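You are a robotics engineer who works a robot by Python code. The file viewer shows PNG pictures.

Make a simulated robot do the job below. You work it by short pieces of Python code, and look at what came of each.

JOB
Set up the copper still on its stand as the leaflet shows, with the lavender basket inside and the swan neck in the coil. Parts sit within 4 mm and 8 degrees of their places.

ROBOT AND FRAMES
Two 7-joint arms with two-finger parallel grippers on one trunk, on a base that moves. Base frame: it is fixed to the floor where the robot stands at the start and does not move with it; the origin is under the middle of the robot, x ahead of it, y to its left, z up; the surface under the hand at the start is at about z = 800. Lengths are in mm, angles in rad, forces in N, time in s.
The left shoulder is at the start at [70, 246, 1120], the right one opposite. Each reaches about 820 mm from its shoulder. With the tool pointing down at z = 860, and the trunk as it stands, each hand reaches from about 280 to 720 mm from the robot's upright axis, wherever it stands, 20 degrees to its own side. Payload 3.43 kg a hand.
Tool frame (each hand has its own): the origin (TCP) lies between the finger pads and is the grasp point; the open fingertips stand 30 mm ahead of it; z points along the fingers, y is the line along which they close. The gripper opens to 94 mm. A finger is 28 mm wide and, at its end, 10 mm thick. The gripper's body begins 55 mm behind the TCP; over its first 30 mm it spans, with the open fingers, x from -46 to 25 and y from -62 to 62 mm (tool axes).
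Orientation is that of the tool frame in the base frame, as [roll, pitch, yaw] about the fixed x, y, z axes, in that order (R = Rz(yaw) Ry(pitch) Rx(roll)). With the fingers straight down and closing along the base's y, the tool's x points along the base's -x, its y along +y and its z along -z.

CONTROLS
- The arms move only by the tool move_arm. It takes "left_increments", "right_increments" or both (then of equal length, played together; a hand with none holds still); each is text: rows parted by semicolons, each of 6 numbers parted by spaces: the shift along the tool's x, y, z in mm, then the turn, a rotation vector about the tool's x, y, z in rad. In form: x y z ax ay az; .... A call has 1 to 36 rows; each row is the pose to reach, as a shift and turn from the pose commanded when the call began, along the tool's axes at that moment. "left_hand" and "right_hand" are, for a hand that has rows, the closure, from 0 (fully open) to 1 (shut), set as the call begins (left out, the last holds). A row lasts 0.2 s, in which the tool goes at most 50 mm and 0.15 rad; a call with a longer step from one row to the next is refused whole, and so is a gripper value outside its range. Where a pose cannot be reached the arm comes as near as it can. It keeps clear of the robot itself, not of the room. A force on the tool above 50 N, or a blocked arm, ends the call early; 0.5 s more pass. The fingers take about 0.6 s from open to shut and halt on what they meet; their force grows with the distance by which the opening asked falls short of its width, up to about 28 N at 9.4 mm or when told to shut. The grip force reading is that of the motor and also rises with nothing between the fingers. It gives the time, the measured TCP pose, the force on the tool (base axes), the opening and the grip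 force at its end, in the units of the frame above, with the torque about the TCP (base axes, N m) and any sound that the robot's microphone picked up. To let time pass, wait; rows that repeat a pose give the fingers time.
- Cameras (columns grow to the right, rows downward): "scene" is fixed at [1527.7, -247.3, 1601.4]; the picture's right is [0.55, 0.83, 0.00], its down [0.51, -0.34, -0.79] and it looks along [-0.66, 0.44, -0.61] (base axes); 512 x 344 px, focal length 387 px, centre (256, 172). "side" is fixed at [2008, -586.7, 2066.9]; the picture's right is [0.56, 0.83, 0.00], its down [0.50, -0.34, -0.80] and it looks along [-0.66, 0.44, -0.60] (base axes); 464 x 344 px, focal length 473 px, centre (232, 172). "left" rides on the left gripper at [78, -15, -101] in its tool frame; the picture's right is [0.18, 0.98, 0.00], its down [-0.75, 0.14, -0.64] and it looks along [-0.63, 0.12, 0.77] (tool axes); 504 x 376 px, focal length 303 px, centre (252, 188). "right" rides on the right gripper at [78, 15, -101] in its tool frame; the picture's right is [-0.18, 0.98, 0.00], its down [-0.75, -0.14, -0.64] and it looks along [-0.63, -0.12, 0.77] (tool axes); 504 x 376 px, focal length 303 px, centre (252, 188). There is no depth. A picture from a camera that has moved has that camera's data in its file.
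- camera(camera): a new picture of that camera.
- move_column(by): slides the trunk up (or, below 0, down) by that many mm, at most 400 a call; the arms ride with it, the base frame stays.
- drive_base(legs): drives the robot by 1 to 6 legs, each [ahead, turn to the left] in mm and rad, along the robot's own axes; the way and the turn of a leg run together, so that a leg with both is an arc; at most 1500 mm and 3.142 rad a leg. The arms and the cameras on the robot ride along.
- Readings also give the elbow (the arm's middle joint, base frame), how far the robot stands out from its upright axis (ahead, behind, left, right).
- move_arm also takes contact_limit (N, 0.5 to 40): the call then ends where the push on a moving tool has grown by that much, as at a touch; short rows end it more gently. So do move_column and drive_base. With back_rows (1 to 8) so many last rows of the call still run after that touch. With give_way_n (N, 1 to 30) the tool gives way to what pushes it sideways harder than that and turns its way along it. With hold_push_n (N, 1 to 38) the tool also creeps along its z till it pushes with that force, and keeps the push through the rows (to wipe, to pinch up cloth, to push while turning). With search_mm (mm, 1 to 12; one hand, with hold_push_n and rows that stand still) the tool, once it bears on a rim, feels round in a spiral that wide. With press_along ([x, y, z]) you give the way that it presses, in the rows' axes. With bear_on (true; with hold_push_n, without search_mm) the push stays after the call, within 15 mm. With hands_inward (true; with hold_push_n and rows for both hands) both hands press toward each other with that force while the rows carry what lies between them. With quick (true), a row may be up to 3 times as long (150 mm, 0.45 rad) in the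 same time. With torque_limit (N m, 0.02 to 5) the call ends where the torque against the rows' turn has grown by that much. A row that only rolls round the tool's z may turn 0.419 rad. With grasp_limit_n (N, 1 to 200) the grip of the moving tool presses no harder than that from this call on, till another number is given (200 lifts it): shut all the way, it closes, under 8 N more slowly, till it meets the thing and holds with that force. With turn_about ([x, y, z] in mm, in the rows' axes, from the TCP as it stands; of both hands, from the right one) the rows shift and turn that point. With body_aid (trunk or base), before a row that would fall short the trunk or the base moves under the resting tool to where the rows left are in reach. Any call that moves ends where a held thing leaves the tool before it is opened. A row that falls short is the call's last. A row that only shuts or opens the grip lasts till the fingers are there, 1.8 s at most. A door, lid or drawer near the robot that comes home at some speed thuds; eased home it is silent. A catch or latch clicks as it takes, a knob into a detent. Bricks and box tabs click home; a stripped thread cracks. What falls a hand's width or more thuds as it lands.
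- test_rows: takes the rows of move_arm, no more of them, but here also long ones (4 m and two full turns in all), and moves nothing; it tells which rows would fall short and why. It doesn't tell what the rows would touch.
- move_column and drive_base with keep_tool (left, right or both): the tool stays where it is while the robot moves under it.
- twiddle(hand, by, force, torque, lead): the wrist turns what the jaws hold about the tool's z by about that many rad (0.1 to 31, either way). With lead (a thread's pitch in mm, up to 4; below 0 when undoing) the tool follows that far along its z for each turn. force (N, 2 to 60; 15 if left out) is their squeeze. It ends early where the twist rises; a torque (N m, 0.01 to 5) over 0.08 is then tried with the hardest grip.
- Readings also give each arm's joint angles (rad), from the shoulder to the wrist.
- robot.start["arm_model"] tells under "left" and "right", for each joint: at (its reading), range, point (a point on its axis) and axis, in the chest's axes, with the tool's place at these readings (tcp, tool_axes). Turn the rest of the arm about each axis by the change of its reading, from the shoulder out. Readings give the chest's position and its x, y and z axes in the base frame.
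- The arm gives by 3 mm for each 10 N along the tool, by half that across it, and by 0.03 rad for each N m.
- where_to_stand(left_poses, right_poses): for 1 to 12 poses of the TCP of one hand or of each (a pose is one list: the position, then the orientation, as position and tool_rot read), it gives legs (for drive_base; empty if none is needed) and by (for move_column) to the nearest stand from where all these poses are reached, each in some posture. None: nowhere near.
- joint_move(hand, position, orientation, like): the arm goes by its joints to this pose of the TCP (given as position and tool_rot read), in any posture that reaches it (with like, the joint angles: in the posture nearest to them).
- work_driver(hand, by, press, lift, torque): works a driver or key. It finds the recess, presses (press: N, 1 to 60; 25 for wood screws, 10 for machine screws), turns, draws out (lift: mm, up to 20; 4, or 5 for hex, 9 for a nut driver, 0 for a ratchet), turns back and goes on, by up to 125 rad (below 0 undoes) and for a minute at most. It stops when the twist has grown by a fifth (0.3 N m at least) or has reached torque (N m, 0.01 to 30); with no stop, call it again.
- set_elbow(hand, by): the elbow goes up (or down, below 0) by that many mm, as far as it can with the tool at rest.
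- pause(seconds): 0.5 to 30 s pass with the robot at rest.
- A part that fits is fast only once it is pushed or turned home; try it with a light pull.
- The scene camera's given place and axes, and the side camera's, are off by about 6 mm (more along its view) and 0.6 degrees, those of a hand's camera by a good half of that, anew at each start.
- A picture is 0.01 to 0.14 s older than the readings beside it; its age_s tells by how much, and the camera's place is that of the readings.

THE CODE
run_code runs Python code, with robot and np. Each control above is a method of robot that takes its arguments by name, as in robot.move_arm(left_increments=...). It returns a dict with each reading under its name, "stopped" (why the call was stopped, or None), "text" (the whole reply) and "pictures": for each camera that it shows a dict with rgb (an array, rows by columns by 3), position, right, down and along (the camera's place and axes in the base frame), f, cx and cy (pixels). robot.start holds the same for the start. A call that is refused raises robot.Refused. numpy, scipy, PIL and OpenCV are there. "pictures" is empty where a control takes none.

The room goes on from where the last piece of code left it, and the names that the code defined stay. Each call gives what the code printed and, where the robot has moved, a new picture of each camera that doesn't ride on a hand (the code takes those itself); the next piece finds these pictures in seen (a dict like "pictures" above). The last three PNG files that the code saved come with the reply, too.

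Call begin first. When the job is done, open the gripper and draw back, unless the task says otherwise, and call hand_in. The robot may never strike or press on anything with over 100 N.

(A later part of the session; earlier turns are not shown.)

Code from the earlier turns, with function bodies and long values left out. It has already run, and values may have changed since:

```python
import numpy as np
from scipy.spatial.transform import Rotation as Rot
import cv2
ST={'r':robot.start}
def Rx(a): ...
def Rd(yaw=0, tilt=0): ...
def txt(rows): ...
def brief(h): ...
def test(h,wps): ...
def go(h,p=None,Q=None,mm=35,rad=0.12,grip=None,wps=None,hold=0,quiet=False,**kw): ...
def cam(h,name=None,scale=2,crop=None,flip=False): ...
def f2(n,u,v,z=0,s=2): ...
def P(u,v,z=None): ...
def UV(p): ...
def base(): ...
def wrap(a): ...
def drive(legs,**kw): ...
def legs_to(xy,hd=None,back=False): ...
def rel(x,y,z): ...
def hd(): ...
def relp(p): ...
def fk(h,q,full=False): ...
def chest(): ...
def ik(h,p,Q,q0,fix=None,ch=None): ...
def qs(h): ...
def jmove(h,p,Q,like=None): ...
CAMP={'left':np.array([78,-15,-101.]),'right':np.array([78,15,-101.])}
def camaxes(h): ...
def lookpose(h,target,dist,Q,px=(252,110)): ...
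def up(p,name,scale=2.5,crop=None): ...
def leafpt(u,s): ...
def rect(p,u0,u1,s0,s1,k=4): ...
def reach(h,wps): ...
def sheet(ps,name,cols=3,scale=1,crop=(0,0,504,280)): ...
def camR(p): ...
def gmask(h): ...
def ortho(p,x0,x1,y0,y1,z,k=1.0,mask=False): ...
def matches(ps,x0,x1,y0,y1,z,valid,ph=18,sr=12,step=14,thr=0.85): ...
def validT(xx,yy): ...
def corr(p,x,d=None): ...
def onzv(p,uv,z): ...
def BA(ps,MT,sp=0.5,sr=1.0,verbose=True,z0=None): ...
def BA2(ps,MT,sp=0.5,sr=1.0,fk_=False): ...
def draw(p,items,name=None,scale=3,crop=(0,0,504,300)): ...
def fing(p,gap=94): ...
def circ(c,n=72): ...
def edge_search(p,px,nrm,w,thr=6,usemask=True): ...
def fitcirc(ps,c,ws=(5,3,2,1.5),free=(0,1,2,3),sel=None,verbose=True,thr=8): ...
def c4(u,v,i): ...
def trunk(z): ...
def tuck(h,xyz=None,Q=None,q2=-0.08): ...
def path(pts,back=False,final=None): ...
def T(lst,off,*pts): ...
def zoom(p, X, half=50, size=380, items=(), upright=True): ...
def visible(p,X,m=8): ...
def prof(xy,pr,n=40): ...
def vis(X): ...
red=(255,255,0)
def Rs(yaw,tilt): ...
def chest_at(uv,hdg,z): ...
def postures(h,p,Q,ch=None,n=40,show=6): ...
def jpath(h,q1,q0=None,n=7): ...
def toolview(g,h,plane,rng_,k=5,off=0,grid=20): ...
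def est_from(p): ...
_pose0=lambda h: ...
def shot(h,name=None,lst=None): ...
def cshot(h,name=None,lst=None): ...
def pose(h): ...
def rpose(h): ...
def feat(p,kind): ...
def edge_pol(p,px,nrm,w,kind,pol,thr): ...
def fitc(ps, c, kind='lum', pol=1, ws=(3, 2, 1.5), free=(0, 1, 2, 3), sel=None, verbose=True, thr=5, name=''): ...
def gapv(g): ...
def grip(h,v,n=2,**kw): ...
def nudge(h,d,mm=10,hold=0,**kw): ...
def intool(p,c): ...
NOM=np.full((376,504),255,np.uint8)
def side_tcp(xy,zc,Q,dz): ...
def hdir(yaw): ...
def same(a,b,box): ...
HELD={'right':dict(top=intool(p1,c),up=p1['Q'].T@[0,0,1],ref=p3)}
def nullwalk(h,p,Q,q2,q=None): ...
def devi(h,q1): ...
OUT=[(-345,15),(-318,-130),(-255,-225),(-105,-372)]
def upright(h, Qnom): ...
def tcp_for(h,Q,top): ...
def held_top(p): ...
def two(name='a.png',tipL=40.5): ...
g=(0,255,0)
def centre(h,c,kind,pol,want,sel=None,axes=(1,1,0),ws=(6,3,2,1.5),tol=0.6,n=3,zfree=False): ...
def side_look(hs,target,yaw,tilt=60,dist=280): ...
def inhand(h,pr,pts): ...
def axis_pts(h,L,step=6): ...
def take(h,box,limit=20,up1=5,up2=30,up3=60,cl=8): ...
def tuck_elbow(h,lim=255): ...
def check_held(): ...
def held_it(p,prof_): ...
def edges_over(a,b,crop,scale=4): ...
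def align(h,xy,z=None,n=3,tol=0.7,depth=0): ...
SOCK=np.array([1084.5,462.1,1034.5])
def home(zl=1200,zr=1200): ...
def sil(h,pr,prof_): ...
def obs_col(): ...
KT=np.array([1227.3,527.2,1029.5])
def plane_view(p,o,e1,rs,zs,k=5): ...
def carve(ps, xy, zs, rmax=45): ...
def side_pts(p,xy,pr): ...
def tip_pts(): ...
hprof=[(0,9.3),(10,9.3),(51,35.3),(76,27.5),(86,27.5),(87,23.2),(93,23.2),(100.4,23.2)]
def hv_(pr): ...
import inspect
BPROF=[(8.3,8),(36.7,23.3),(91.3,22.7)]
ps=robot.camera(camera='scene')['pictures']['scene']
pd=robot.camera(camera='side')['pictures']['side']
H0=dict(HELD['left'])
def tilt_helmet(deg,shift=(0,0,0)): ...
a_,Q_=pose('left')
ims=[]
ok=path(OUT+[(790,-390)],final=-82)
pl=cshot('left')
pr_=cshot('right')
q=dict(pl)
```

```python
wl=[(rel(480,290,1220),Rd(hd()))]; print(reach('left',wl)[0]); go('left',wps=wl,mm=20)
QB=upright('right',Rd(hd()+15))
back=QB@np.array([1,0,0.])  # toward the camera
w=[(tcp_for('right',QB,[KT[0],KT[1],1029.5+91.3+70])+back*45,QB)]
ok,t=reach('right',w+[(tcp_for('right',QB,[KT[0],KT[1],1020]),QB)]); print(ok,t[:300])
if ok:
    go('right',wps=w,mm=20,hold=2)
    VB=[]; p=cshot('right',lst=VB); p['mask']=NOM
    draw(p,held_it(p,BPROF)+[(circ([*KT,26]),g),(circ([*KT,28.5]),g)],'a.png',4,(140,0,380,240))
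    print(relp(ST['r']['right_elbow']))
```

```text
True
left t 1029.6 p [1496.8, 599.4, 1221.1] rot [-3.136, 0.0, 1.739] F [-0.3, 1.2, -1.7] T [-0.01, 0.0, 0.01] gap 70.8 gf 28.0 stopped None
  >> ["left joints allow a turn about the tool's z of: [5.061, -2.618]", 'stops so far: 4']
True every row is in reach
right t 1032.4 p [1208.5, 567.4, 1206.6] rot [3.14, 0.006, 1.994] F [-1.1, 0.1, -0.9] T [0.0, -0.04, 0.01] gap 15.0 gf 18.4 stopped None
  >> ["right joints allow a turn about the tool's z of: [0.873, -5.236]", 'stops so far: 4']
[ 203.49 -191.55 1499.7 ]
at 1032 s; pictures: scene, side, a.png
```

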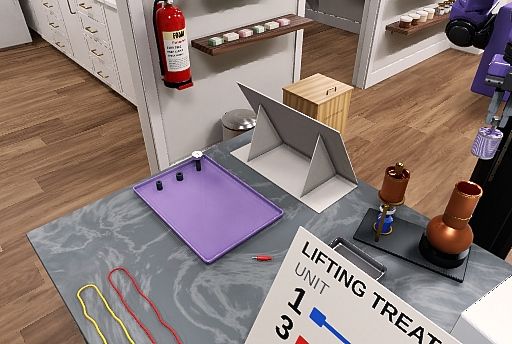

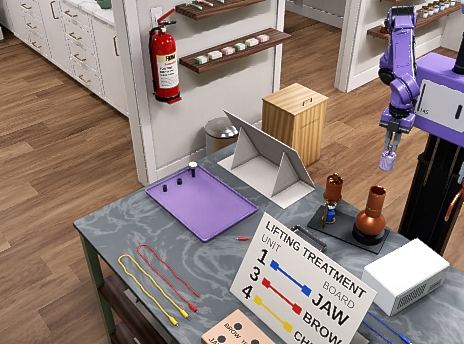

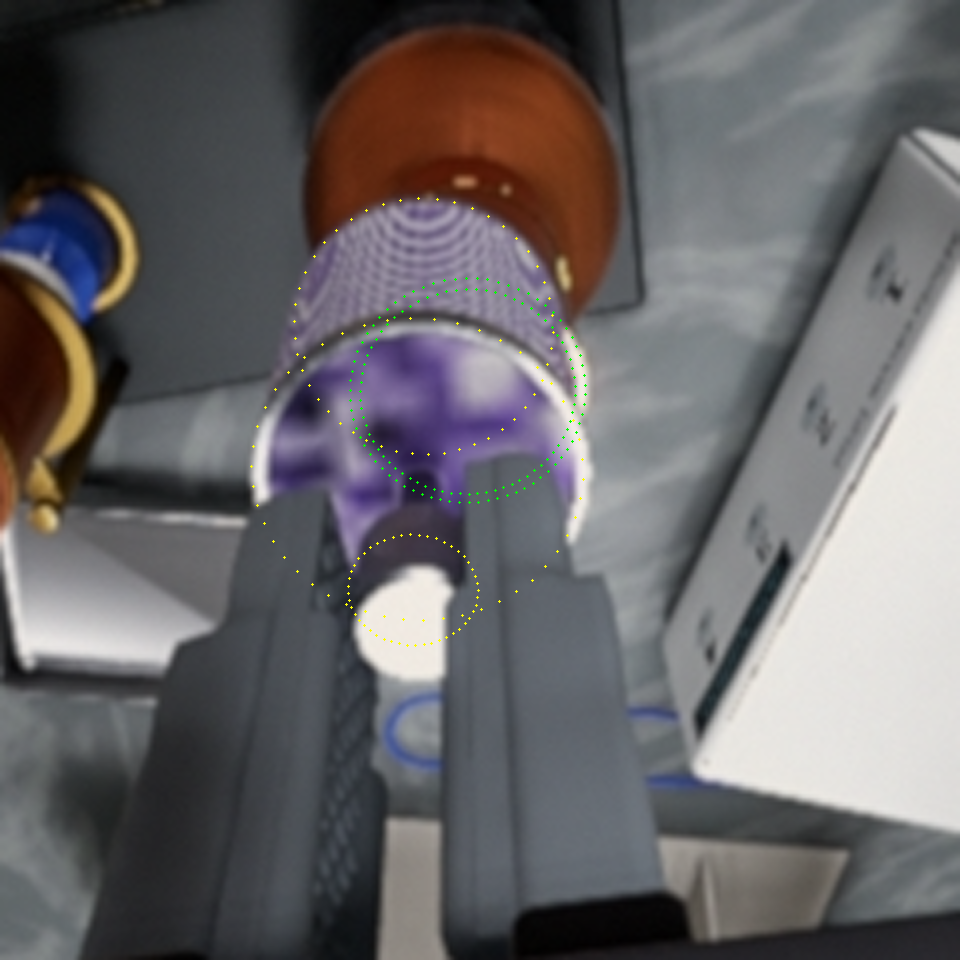

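```python
go('right',tcp_for('right',QB,[KT[0],KT[1],1029.5+91.3+40])-back*30,QB,mm=15,hold=2)
p=cshot('right',lst=VB); p['mask']=NOM
c=fitc([p],[*KT,28.5],'warm',-1,free=(0,1),ws=(5,3,2)); print(c)
draw(p,held_it(p,BPROF)+[(circ([*KT,26]),g),(circ([*KT,28.5]),g)],'a.png',4,(140,0,380,200))
```

```text
right t 1034.2 p [1240.0, 499.4, 1175.9] rot [-3.136, -0.002, 1.995] F [-0.5, 0.9, -0.3] T [0.03, 0.01, 0.02] gap 15.0 gf 19.0 stopped None
  >> ["right joints allow a turn about the tool's z of: [0.175, -5.061]", 'stops so far: 4']
 circle [1226.93  526.98 1029.5    28.5 ] n 34 med 0.2
[1226.93  526.98 1029.5    28.5 ]
at 1034 s; pictures: scene, side, a.png
```

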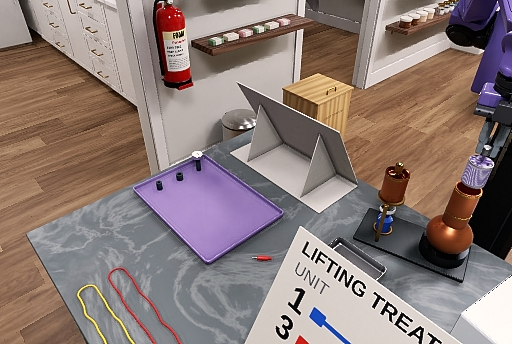

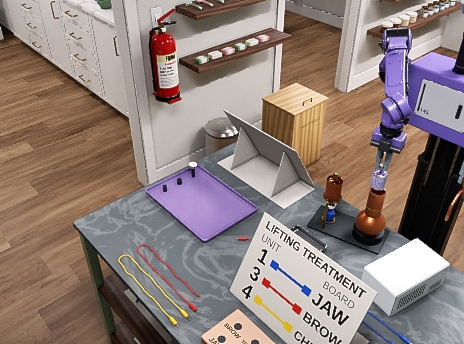

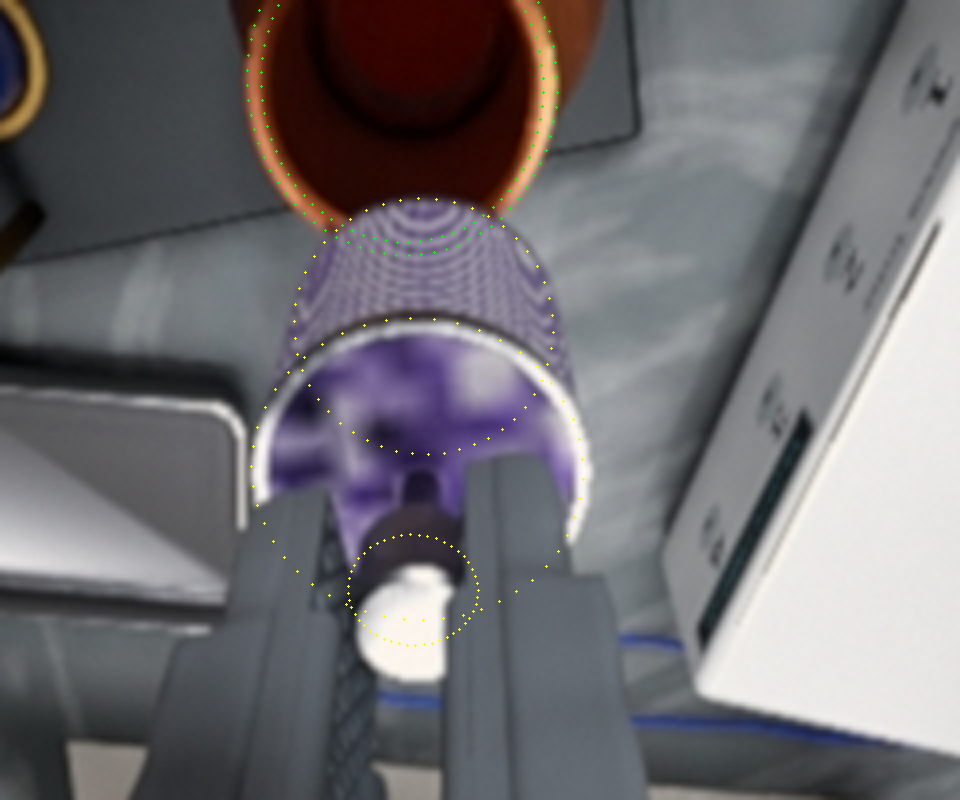

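```python
KC=np.array([1227.1,527.1])
go('right',tcp_for('right',QB,[*KC,1029.5+91.3+25]),QB,mm=8,hold=1,quiet=True)
go('right',tcp_for('right',QB,[*KC,1029.5+91.3+7]),QB,mm=5,hold=2,quiet=True)
p=align('right',KC,1029.5+91.3+6,depth=91.3,tol=0.5)
print(p['Q']@HELD['right']['up'])
draw(p,held_it(p,BPROF)+[(circ([*KT,24.2]),g),(circ([*KT,28.5]),g)],'a.png',4,(140,0,380,200))
```

```text
off [ 0.56  1.34 -0.1 ]
off [ 0.03 -0.5  -1.06]
off [-1.57 -0.2   0.9 ]
[-0.  0.  1.]
at 1039 s; pictures: scene, side, a.png
```

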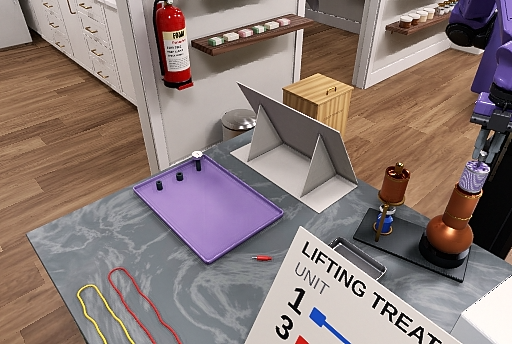

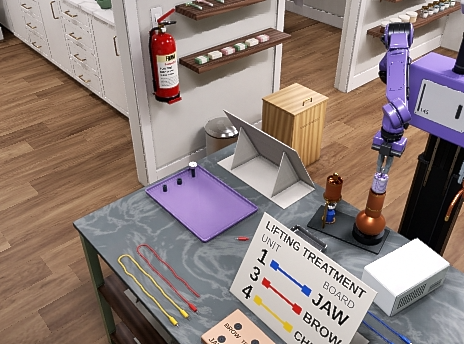

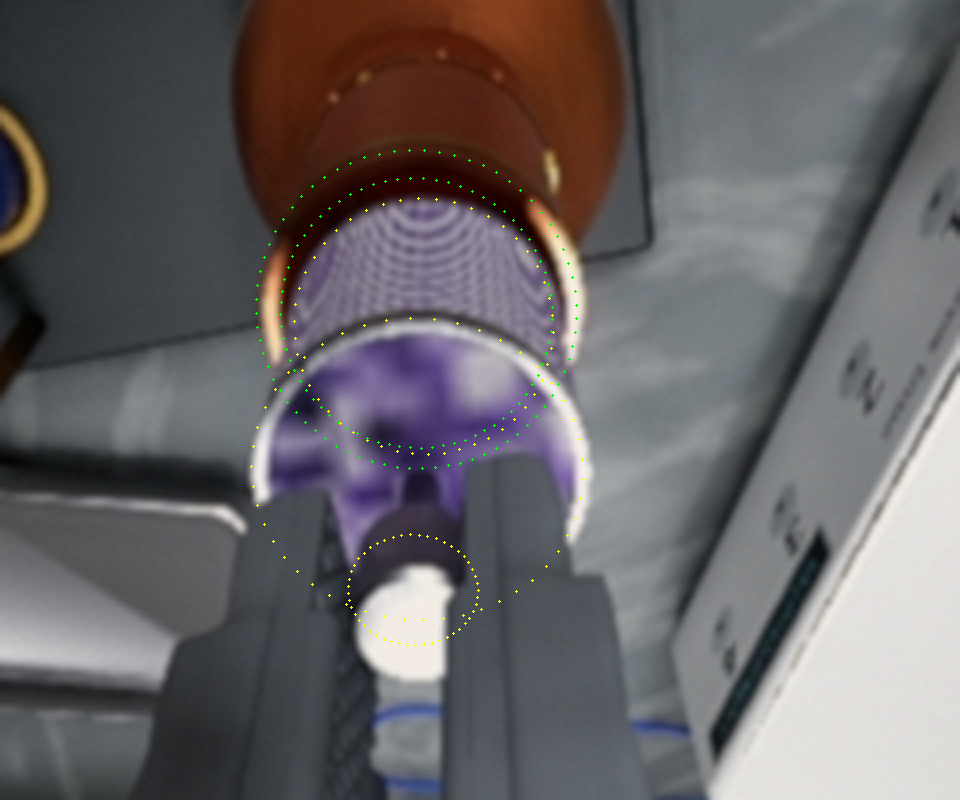

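```python
p=cshot('right'); print(held_top(p)-91.3*(p['Q']@HELD['right']['up']))
r=go('right',tcp_for('right',QB,[*KC,1029.5+91.3-20]),QB,mm=1.2,hold=1,contact_limit=3)
p=cshot('right'); print(held_top(p),held_top(p)-91.3*(p['Q']@HELD['right']['up']))
draw(p,held_it(p,BPROF)+[(circ([*KT,24.2]),g),(circ([*KT,28.5]),g)],'a.png',4,(140,0,380,200))
```

```text
[1226.39  528.14 1034.8 ]
right t 1044.1 p [1227.6, 525.3, 1118.1] rot [-3.139, -0.005, 1.995] F [-1.2, 0.1, -0.6] T [0.04, 0.02, 0.01] gap 15.0 gf 19.0 stopped None
  >> ["right joints allow a turn about the tool's z of: [0.175, -5.061]", 'stops so far: 4']
[1227.41  525.99 1102.25] [1227.09  526.41 1010.96]
at 1044 s; pictures: scene, side, a.png
```

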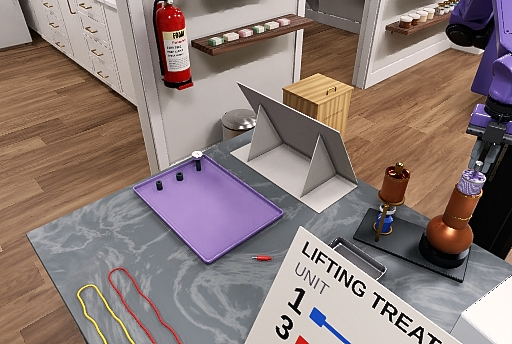

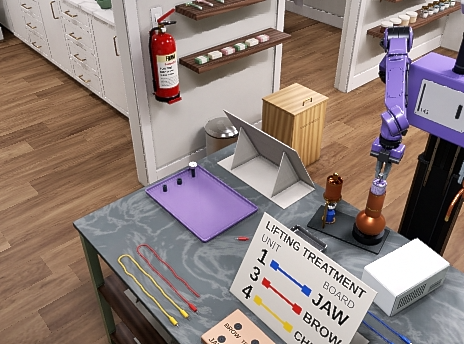

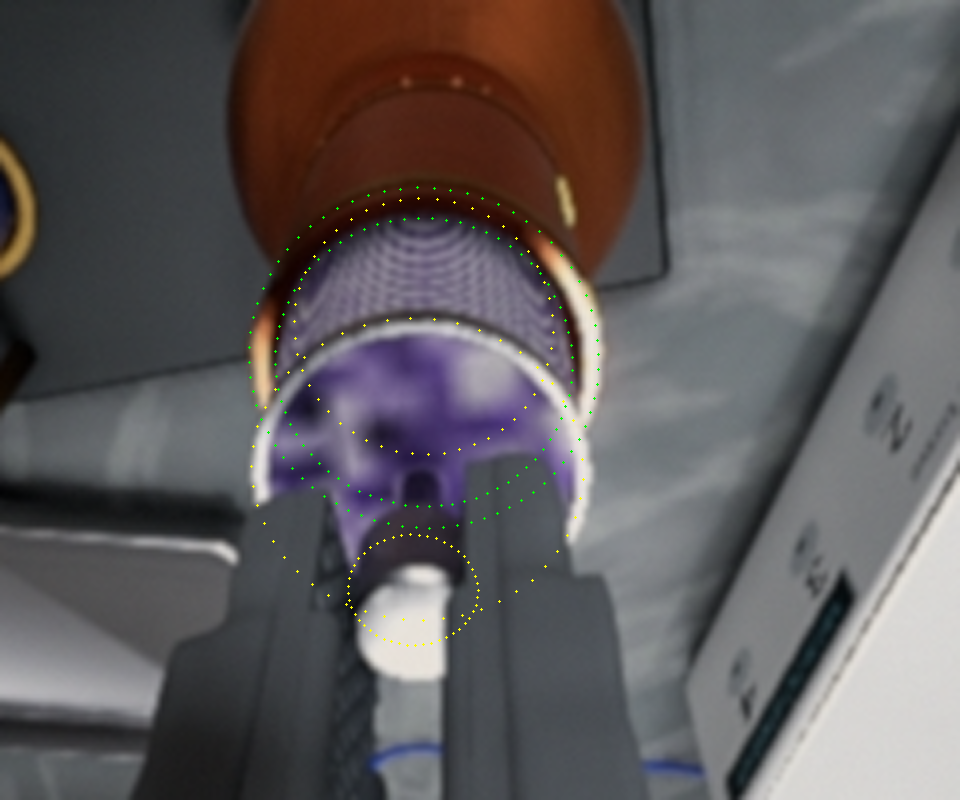

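```python
r=go('right',tcp_for('right',QB,[*KC,1055]),QB,mm=2,hold=1,contact_limit=3)
p=cshot('right'); print(held_top(p))
if not r['stopped']:
    r=go('right',tcp_for('right',QB,[*KC,1032]),QB,mm=0.9,hold=1,contact_limit=3)
    p=cshot('right'); print(held_top(p))
draw(p,held_it(p,BPROF)+[(circ([*KT,24.2]),g),(circ([*KT,28.5]),g)],'a.png',4,(140,20,380,220))
```

```text
right t 1049.4 p [1226.3, 526.4, 1071.4] rot [3.139, 0.001, 1.996] F [-1.2, 0.2, -1.3] T [-0.03, -0.01, -0.02] gap 15.0 gf 18.9 stopped None
  >> ["right joints allow a turn about the tool's z of: [0.349, -5.061]", 'stops so far: 4']
[1225.72  527.46 1054.51]
right t 1052.3 p [1227.5, 526.3, 1062.5] rot [3.139, 0.002, 1.994] F [-0.1, 0.8, 1.4] T [0.0, 0.05, -0.01] gap 15.0 gf 19.0 stopped stopped in row 12 (right hand): the force on the tool changed by as much as was asked; the commanded pose now lies on the row's line, as far along as the tool got
  >> ["right joints allow a turn about the tool's z of: [0.175, -5.061]", 'stops so far: 4', "stopped in row 12 (right hand): the force on the tool changed by as much as was asked; the commanded pose now lies on the row's line, as far along as the tool got"]
[1227.28  526.76 1046.47]
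at 1052 s; pictures: scene, side, a.png
```

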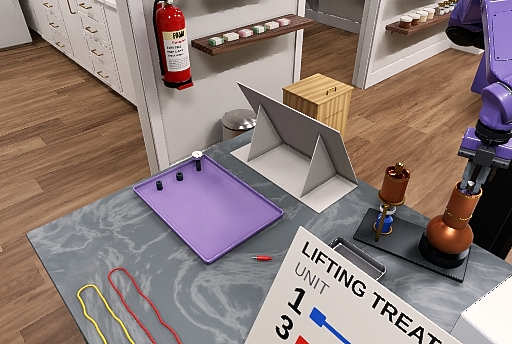

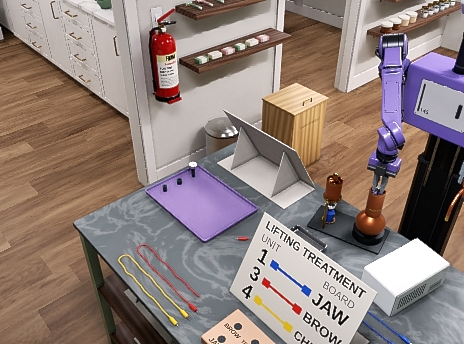

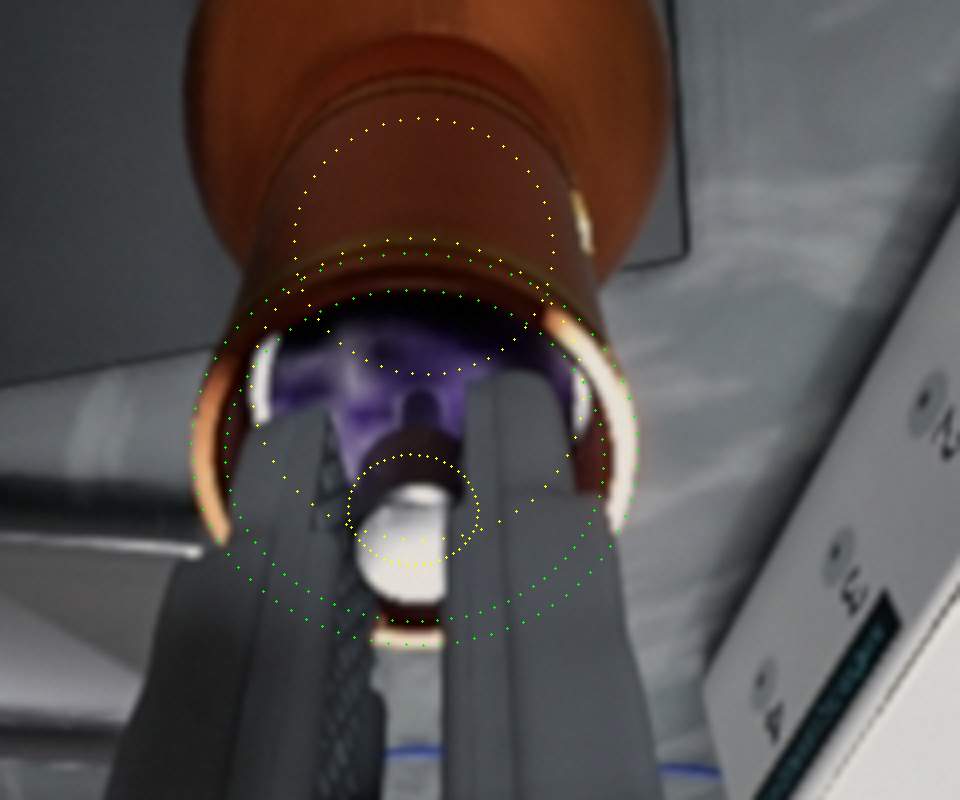

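```python
print(robot.pause(seconds=0.6)['right_force'] if 'right_force' in ST['r'] else list(ST['r'].keys()))
r=nudge('right',[0,0,-6],mm=0.5,hold=1,contact_limit=4)
p=cshot('right'); print(held_top(p))
```

```text
['stopped', 'text', 't', 'left_position', 'left_tool_rot', 'left_ft_force', 'left_wrist_torque', 'left_finger_gap', 'left_grasp_force', 'left_joint angles', 'left_elbow', 'right_position', 'right_tool_rot', 'right_ft_force', 'right_wrist_torque', 'right_finger_gap', 'right_grasp_force', 'right_joint angles', 'right_elbow', "right joints allow a turn about the tool's z of", 'trunk travel left (down, up)', 'robot x, y, heading', 'stands out', 'chest position', 'chest axes', 'stops so far', 'stopped in row 12 (right hand)', 'pictures']
right t 1053.8 p [1227.6, 526.1, 1062.5] rot [3.139, 0.002, 1.994] F [-0.7, 0.0, 0.9] T [-0.01, 0.04, 0.02] gap 15.0 gf 18.6 stopped stopped in row 5 (right hand): the force on the tool changed by as much as was asked; the commanded pose now lies on the row's line, as far along as the tool got
  >> ["right joints allow a turn about the tool's z of: [0.349, -5.061]", 'stops so far: 4', "stopped in row 5 (right hand): the force on the tool changed by as much as was asked; the commanded pose now lies on the row's line, as far along as the tool got"]
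[1227.43  526.52 1046.48]
at 1054 s; pictures: scene, side
```

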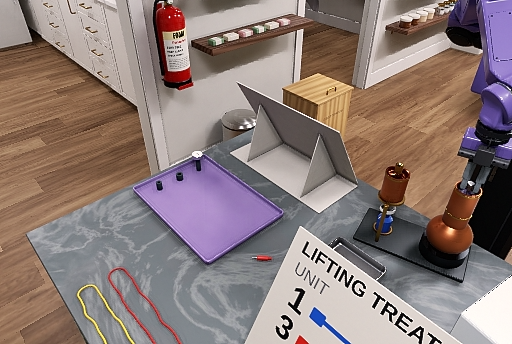

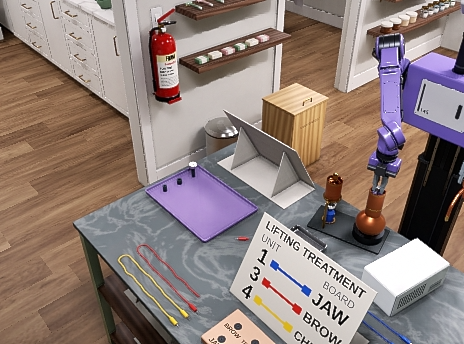

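```python
pb=p
grip('right',gapv(23),n=4); pc=cshot('right')
nudge('right',[0,0,25],mm=3,contact_limit=4); nudge('right',[0,0,40],mm=10,hold=2,quiet=True)
HB_=HELD['right']; HELD['right']=None
p=cshot('right'); p['mask']=NOM
its=[(circ([*KT,28.5]),g),(circ([*KC,1046.5-8.3,8]),red),(circ([*KC,1046.5-36.7,23.3]),red)]
sheet([draw(pb,[],None,2,(130,20,380,220)),draw(pc,[],None,2,(130,20,380,220)),draw(p,its,None,2,(130,0,380,200))],'a.png',3)
```

```text
right t 1055.0 p [1228.0, 525.8, 1062.2] rot [3.139, 0.002, 1.994] F [0.0, -0.2, -0.7] T [-0.02, 0.0, 0.0] gap 23.0 gf 0.1 stopped None
  >> ["right joints allow a turn about the tool's z of: [0.349, -5.061]", 'stops so far: 4']
right t 1057.4 p [1229.5, 526.5, 1087.0] rot [3.139, 0.002, 1.994] F [0.5, 0.1, 0.7] T [0.03, 0.02, -0.03] gap 23.0 gf 0.0 stopped None
  >> ["right joints allow a turn about the tool's z of: [0.349, -5.061]", 'stops so far: 4']
at 1059 s; pictures: scene, side, a.png
```

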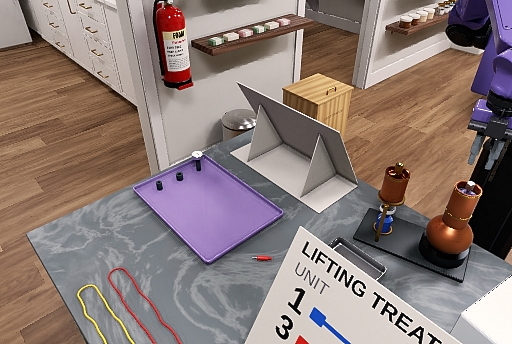

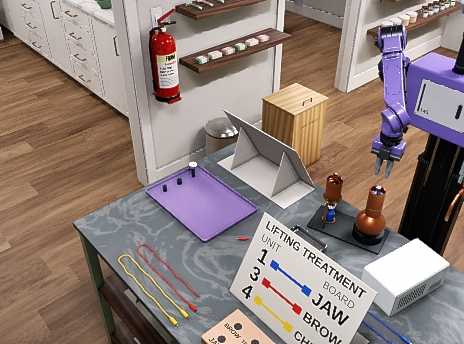

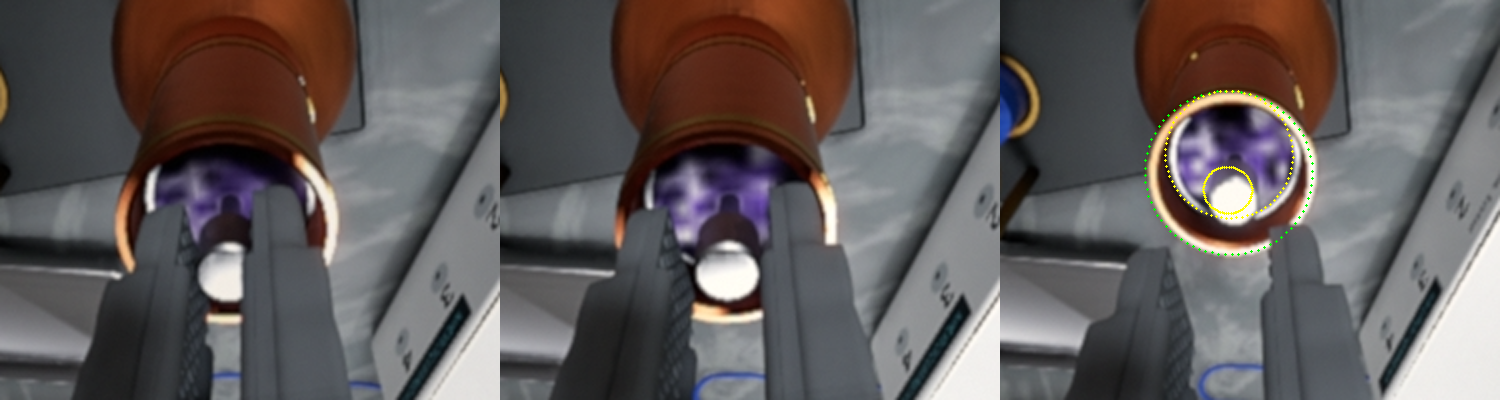

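```python
grip('right',0.0,n=3)
VS2=[]; ims=[]
for yw in (hd()+15,hd()+60):
    Q_=Rd(yw); pp=np.array([*SOCK[:2],1115.])+Q_@np.array([15,0,0.])
    ok,t=reach('right',[(pp,Q_)]); print(ok)
    if ok:
        go('right',pp,Q_,mm=20,hold=2,quiet=True); p=cshot('right',lst=VS2); p['mask']=NOM
        ims.append(zoom(p,SOCK,45,500,[(circ([*SOCK,7.8]),g),(circ([*SOCK,5]),red)]))
sheet(ims,'a.png',2)
```

```text
right t 1059.9 p [1229.2, 527.4, 1127.5] rot [3.139, 0.002, 1.994] F [-0.9, 0.0, 0.7] T [0.01, -0.03, -0.01] gap 94.1 gf 0.0 stopped None
  >> ["right joints allow a turn about the tool's z of: [0.524, -5.061]", 'stops so far: 4']
True
True
at 1064 s; pictures: scene, side, a.png
```

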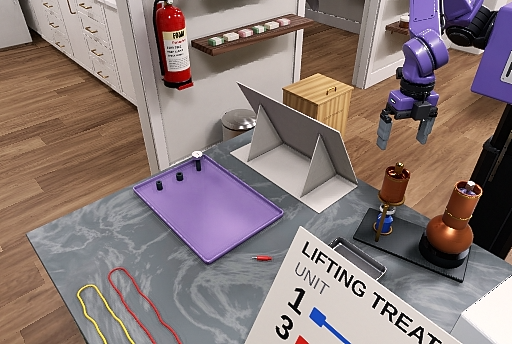

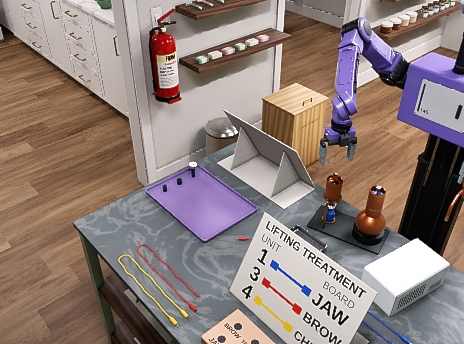

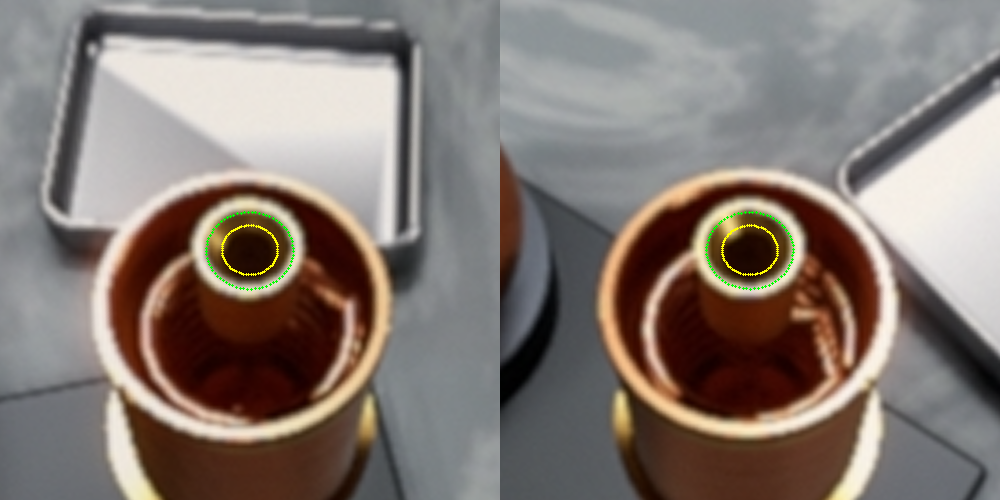

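```python
YN=np.degrees(np.arctan2(SOCK[1]-KT[1],SOCK[0]-KT[0])); print(YN)
QH=upright('left',Rd(YN))
wh=[(tcp_for('left',QH,[*KC,1200]),QH),(tcp_for('left',QH,[*KC,1112]),QH)]
print(reach('left',wh))
for yw,tl,ds,tg in [(-65,25,230,0.6),(-50,25,230,0.7),(-40,30,220,0.8),(-30,30,200,0.9),(-65,35,230,0.6),(-80,30,230,0.6),(-50,40,230,0.7)]:
    X=np.r_[KT[:2]+(SOCK[:2]-KT[:2])*tg,1070]; Q_=Rd(yw,tl); pp=lookpose('right',X,ds,Q_,(252,100))
    ok,t=reach('right',[(pp,Q_)]); print(yw,tl,relp(pp),relp(pp+Q_@CAMP['right']),relp(pp+Q_@[0,0,30]),ok or t[:150])
```

```text
-155.4925947698703
(True, 'every row is in reach')
-65 25 [ 473.59  -92.13 1163.19] [ 359.85 -108.19 1222.24] [ 485.81  -88.72 1136.  ] True
-50 25 [ 483.15 -121.33 1163.19] [ 377.44 -166.27 1222.24] [ 494.07 -114.87 1136.  ] True
-40 30 [ 493.4  -145.34 1151.86] [ 393.53 -211.03 1200.76] [ 504.79 -135.57 1125.88] True
-30 30 [ 515.84 -156.21 1139.97] [ 428.89 -238.24 1188.87] [ 525.36 -144.62 1113.99] True
-65 35 [ 458.85  -96.25 1151.75] [ 336.9  -114.6  1190.13] [ 475.43  -91.62 1127.18] True
-80 30 [ 464.05  -77.24 1157.8 ] [ 345.31  -63.36 1206.71] [ 479.05  -77.08 1131.82] True
-50 40 [ 464.09 -132.61 1145.08] [ 348.56 -183.36 1172.65] [ 480.68 -122.79 1122.1 ] True
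at 1064 s; pictures: scene, side
```

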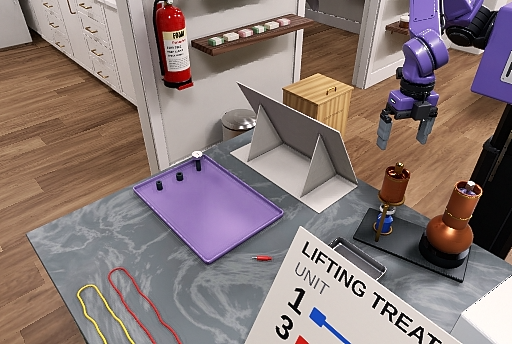

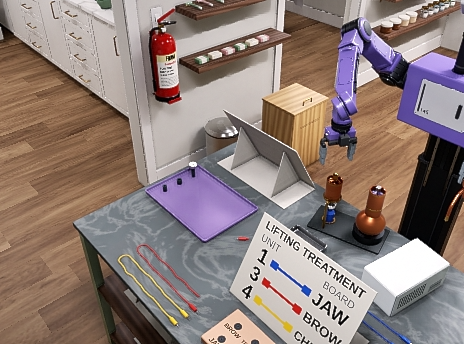

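```python
X=np.r_[KT[:2]+(SOCK[:2]-KT[:2])*0.7,1065]; Q_=Rd(-58,38); pp=lookpose('right',X,290,Q_,(252,100))
print(relp(pp),relp(pp+Q_@CAMP['right']),relp(pp+Q_@[0,0,30]))
a_,Qa=pose('right'); w=[(np.r_[a_[:2],1160],Qa),(pp,Q_)]
ok,t=reach('right',w); print(ok,t[:200])
if ok:
    go('right',wps=w,mm=20,hold=2); print(relp(ST['r']['right_elbow']))
    OBS=(pp,Q_)
    a_,Qa=pose('left')
    # turn first while well to the left, then come over the column
    w=[(rel(480,290,1220),QH)]
    go('left',wps=w,mm=15,rad=0.07,quiet=True)
    go('left',tcp_for('left',QH,[*KC,1215]),QH,mm=12,hold=2)
    pr=cshot('right'); pr['other']=pose('left')
    draw(pr,[(inhand('left',pr,tip_pts()),g),(sil('left',pr,hprof),red),(circ([*KT,28.5]),g),(circ([*SOCK,7.8]),g)],'a.png',2,(0,0,504,376))
```

```text
[ 411.59 -137.61 1171.45] [ 291.08 -171.4  1203.37] [ 428.64 -130.51 1147.81]
True every row is in reach
right t 1067.2 p [1064.5, 597.2, 1171.7] rot [-3.138, 0.667, 2.129] F [0.2, 0.6, 0.1] T [-0.02, -0.05, 0.0] gap 94.1 gf 0.1 stopped None
  >> ["right joints allow a turn about the tool's z of: [1.571, -4.363]", 'stops so far: 4']
[ 134.68 -438.63 1454.2 ]
left t 1077.0 p [1227.4, 527.5, 1181.7] rot [3.137, -0.004, 0.426] F [0.4, 0.3, -1.4] T [-0.02, -0.01, 0.01] gap 70.8 gf 28.4 stopped None
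  >> ["left joints allow a turn about the tool's z of: [4.014, -1.396]", 'stops so far: 4']
at 1077 s; pictures: scene, side, a.png
```

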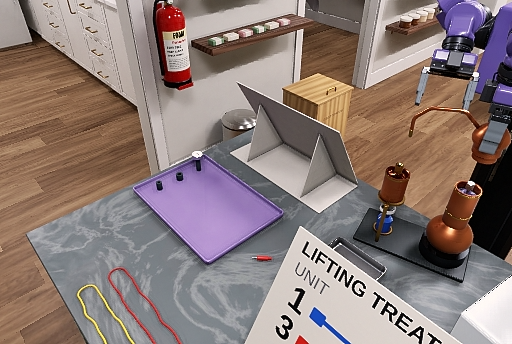

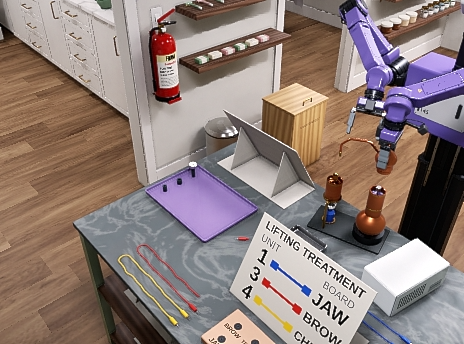

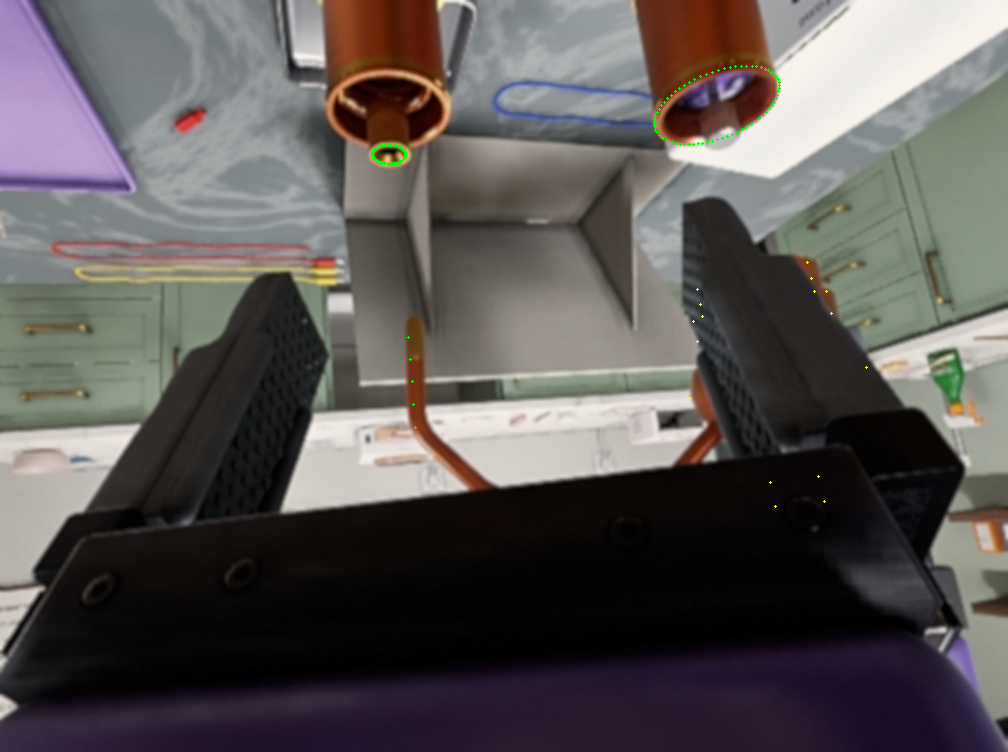

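```python
grip('right',0.95,n=4)
go('left',tcp_for('left',QH,[*KC,1175]),QH,mm=8,hold=2)
pr=cshot('right'); pr['other']=pose('left'); pl=cshot('left')
a_,Qa=pr['other']
its=[(inhand('left',pr,tip_pts()),g),(sil('left',pr,hprof),red),(circ([*KT,28.5]),g),(circ([*SOCK,7.8]),g)]
sheet([zoom(pr,a_+Qa@HELD['left']['tip'],70,600,its),zoom(pr,a_+Qa@[0,0,45],80,600,its)],'a.png',2)
q=dict(pl); q['rgb']=(255*(pl['rgb']/255.)**0.6).astype(np.uint8)
draw(q,held_it(pl,[(0,9.3),(0,4.2),(86,27.5),(100.4,23.2)])+[(circ([*KT,28.5]),g)],'b.png',3,(130,0,380,280))
```

```text
right t 1081.6 p [1065.1, 596.4, 1171.2] rot [-3.14, 0.661, 2.129] F [0.6, 1.1, -0.6] T [0.03, 0.0, 0.02] gap 4.7 gf 0.0 stopped None
  >> ["right joints allow a turn about the tool's z of: [1.571, -4.363]", 'stops so far: 4']
left t 1084.0 p [1227.3, 528.9, 1143.7] rot [3.137, -0.004, 0.426] F [0.1, 0.5, -1.9] T [0.01, 0.01, -0.02] gap 70.8 gf 27.8 stopped None
  >> ["left joints allow a turn about the tool's z of: [4.014, -1.222]", 'stops so far: 4']
at 1084 s; pictures: scene, side, a.png, b.png
```

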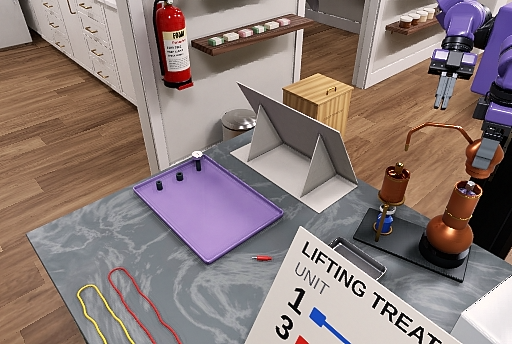

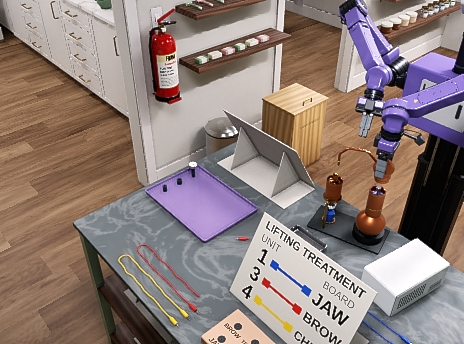

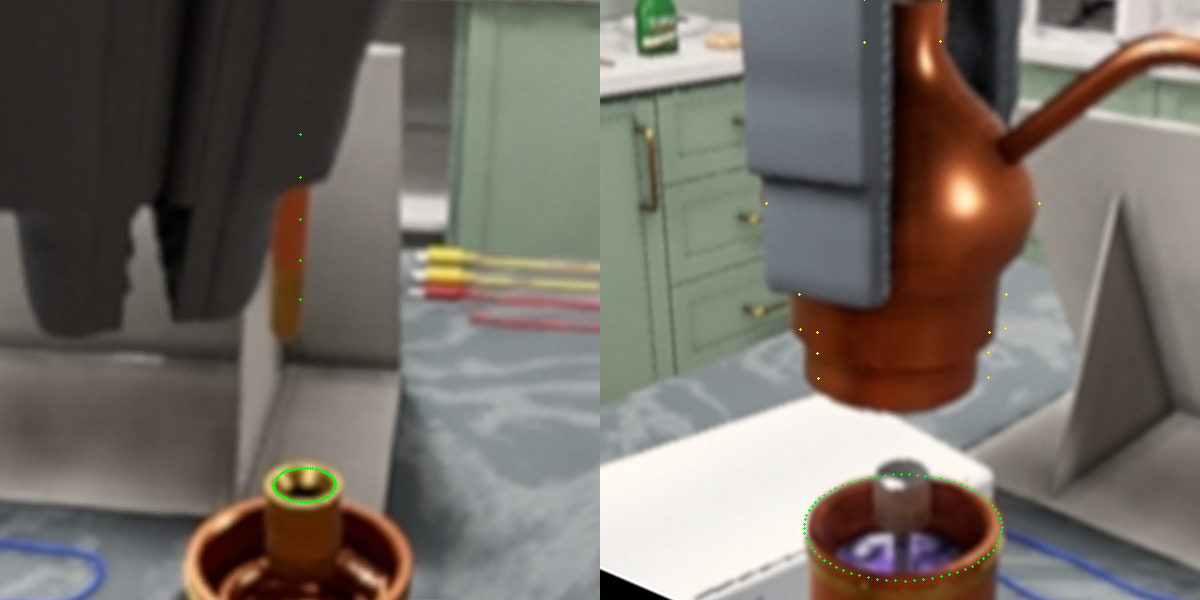

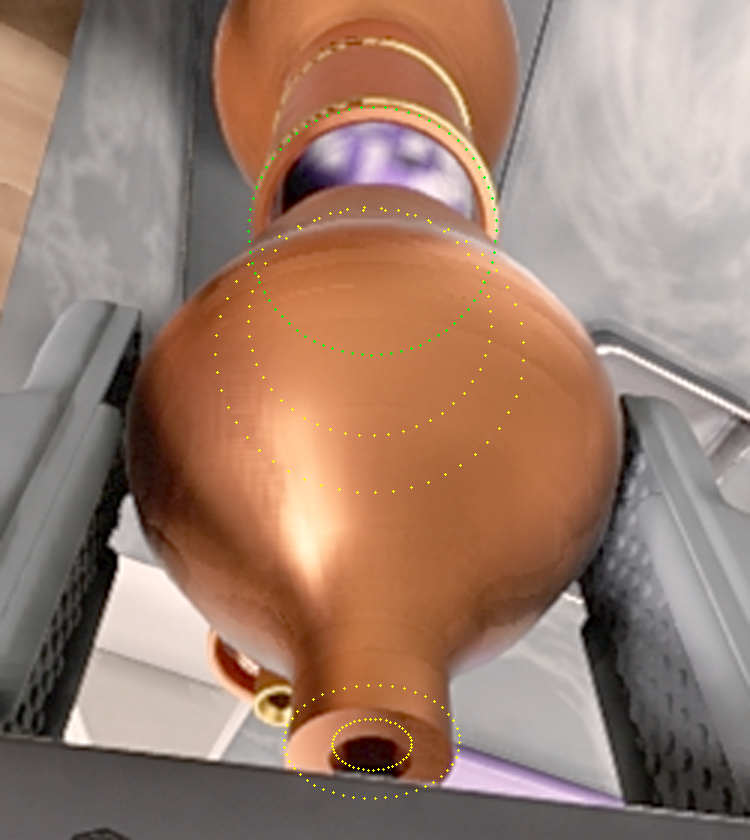

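```python
HELD['left']=tilt_helmet(3.9)
def hview(name='a.png',hf=(45,60)):
    global pr,pl
    pr=cshot('right'); pl=cshot('left'); pr['other']=pose('left'); a_,Qa=pr['other']
    its=[(inhand('left',pr,tip_pts()),g),(sil('left',pr,hprof),red),(circ([*KT,28.5]),g),(circ([*SOCK,7.8]),g)]
    q=dict(pl); q['rgb']=(255*(pl['rgb']/255.)**0.6).astype(np.uint8)
    im3=cv2.resize(draw(q,held_it(pl,[(0,9.3),(0,4.2),(86,27.5),(100.4,23.2)])+[(circ([*KT,28.5]),g),(circ([*SOCK,7.8]),g)],None,2,(110,0,400,290)),(560,560))
    sheet([zoom(pr,a_+Qa@HELD['left']['tip'],hf[0],560,its),zoom(pr,a_+Qa@[0,0,55],hf[1],560,its),im3],name,3)
    print('top',held_top(pl),'tip',a_+Qa@HELD['left']['tip'],'up',Qa@HELD['left']['up'])
hview('a.png',(70,80))
QH=upright('left',Rd(YN))
go('left',tcp_for('left',QH,[*KC,1155]),QH,mm=5,rad=0.02,hold=2,quiet=True)
hview('b.png')
```

```text
top [1223.07  527.03 1176.33] tip [1087.9   465.44 1076.12] up [-0.06 -0.02  1.  ]
top [1227.94  526.34 1154.31] tip [1086.16  463.52 1064.53] up [ 0.   -0.01  1.  ]
at 1085 s; pictures: scene, side, a.png, b.png
```

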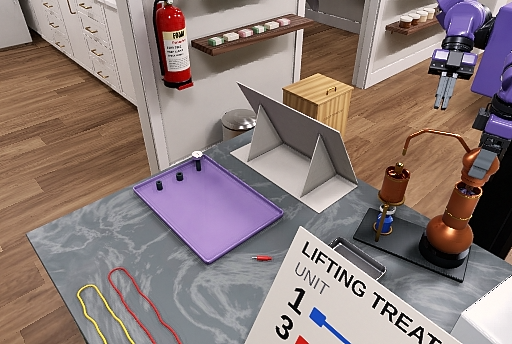

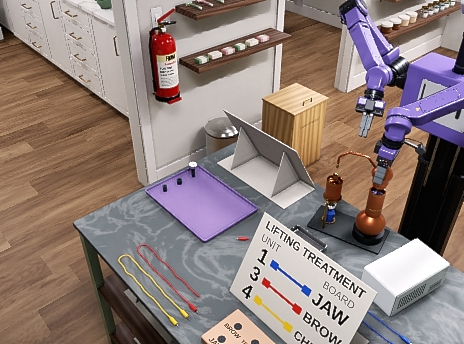

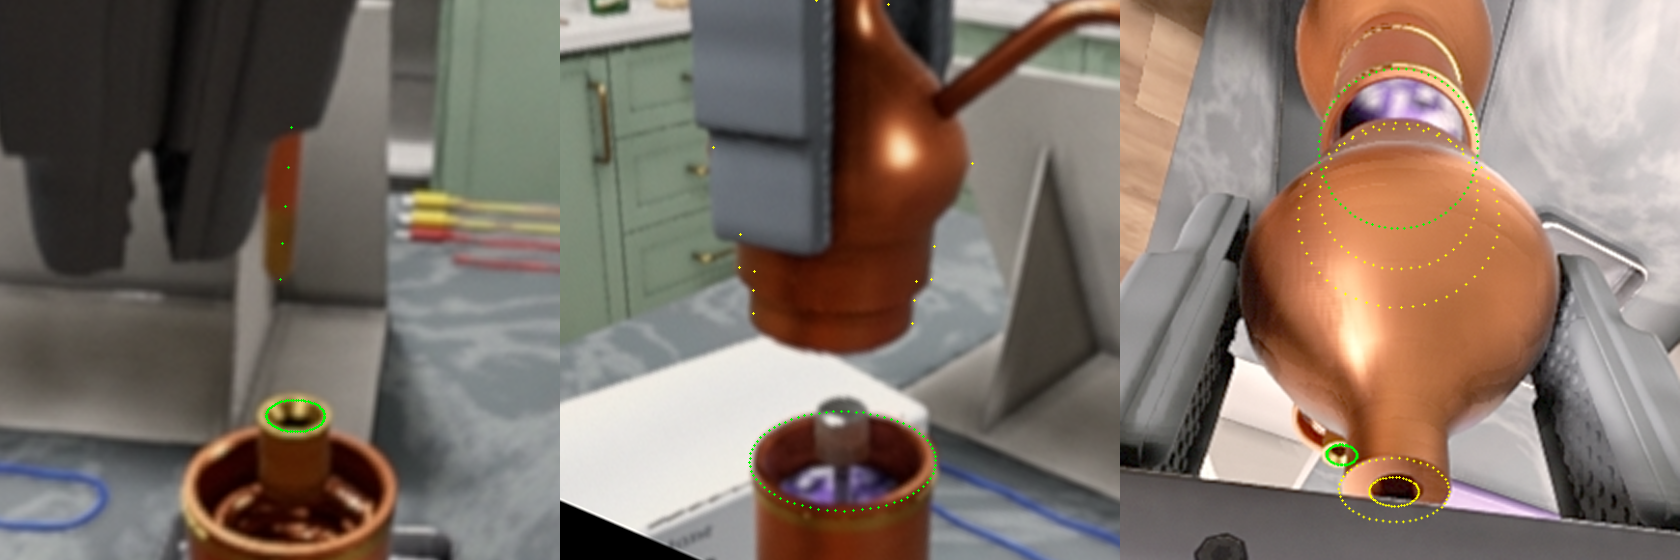

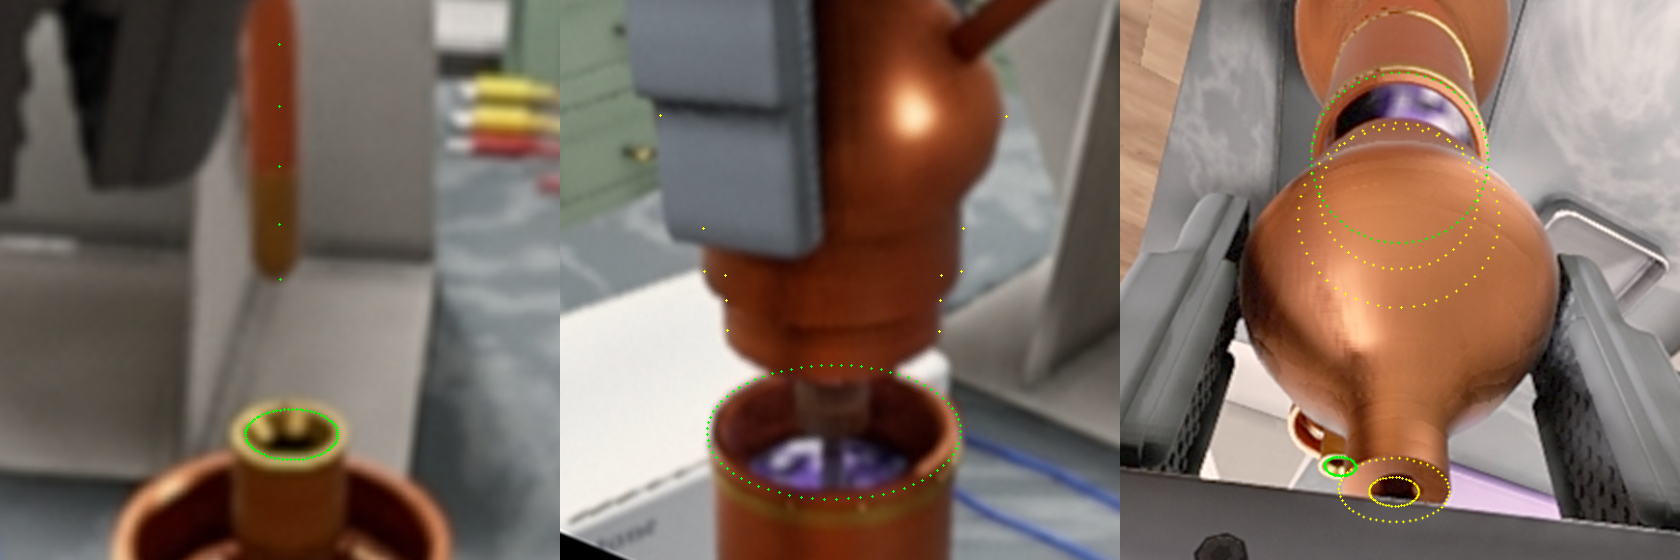

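```python
X=SOCK+[0,0,15]; Q_=Rd(0,28); pp=lookpose('right',X,235,Q_,(252,70))
print(relp(pp),UV(pp),UV(pp+Q_@CAMP['right']),(pp+Q_@CAMP['right'])[2],relp(pp+Q_@[0,0,30]),relp(SOCK))
w=[(rel(420,-220,1175),Rd(-30,33)),(pp,Q_)]
ok,t=reach('right',w); print(ok,t[:300])
if ok and np.linalg.norm((pp+Q_@[0,0,30]-SOCK)[:2])>55:
    go('right',wps=w,mm=20,hold=2); print(relp(ST['r']['right_elbow']),UV(np.array(ST['r']['right_elbow'])))
    hview('a.png')
```

```text
[ 538.72 -191.59 1158.28] [608.12 145.3 ] [494.56 114.04] 1211.2878637139236 [ 541.02 -177.7  1131.79] [ 546.04 -139.   1034.5 ]
True every row is in reach
at 1085 s; pictures: scene, side
```

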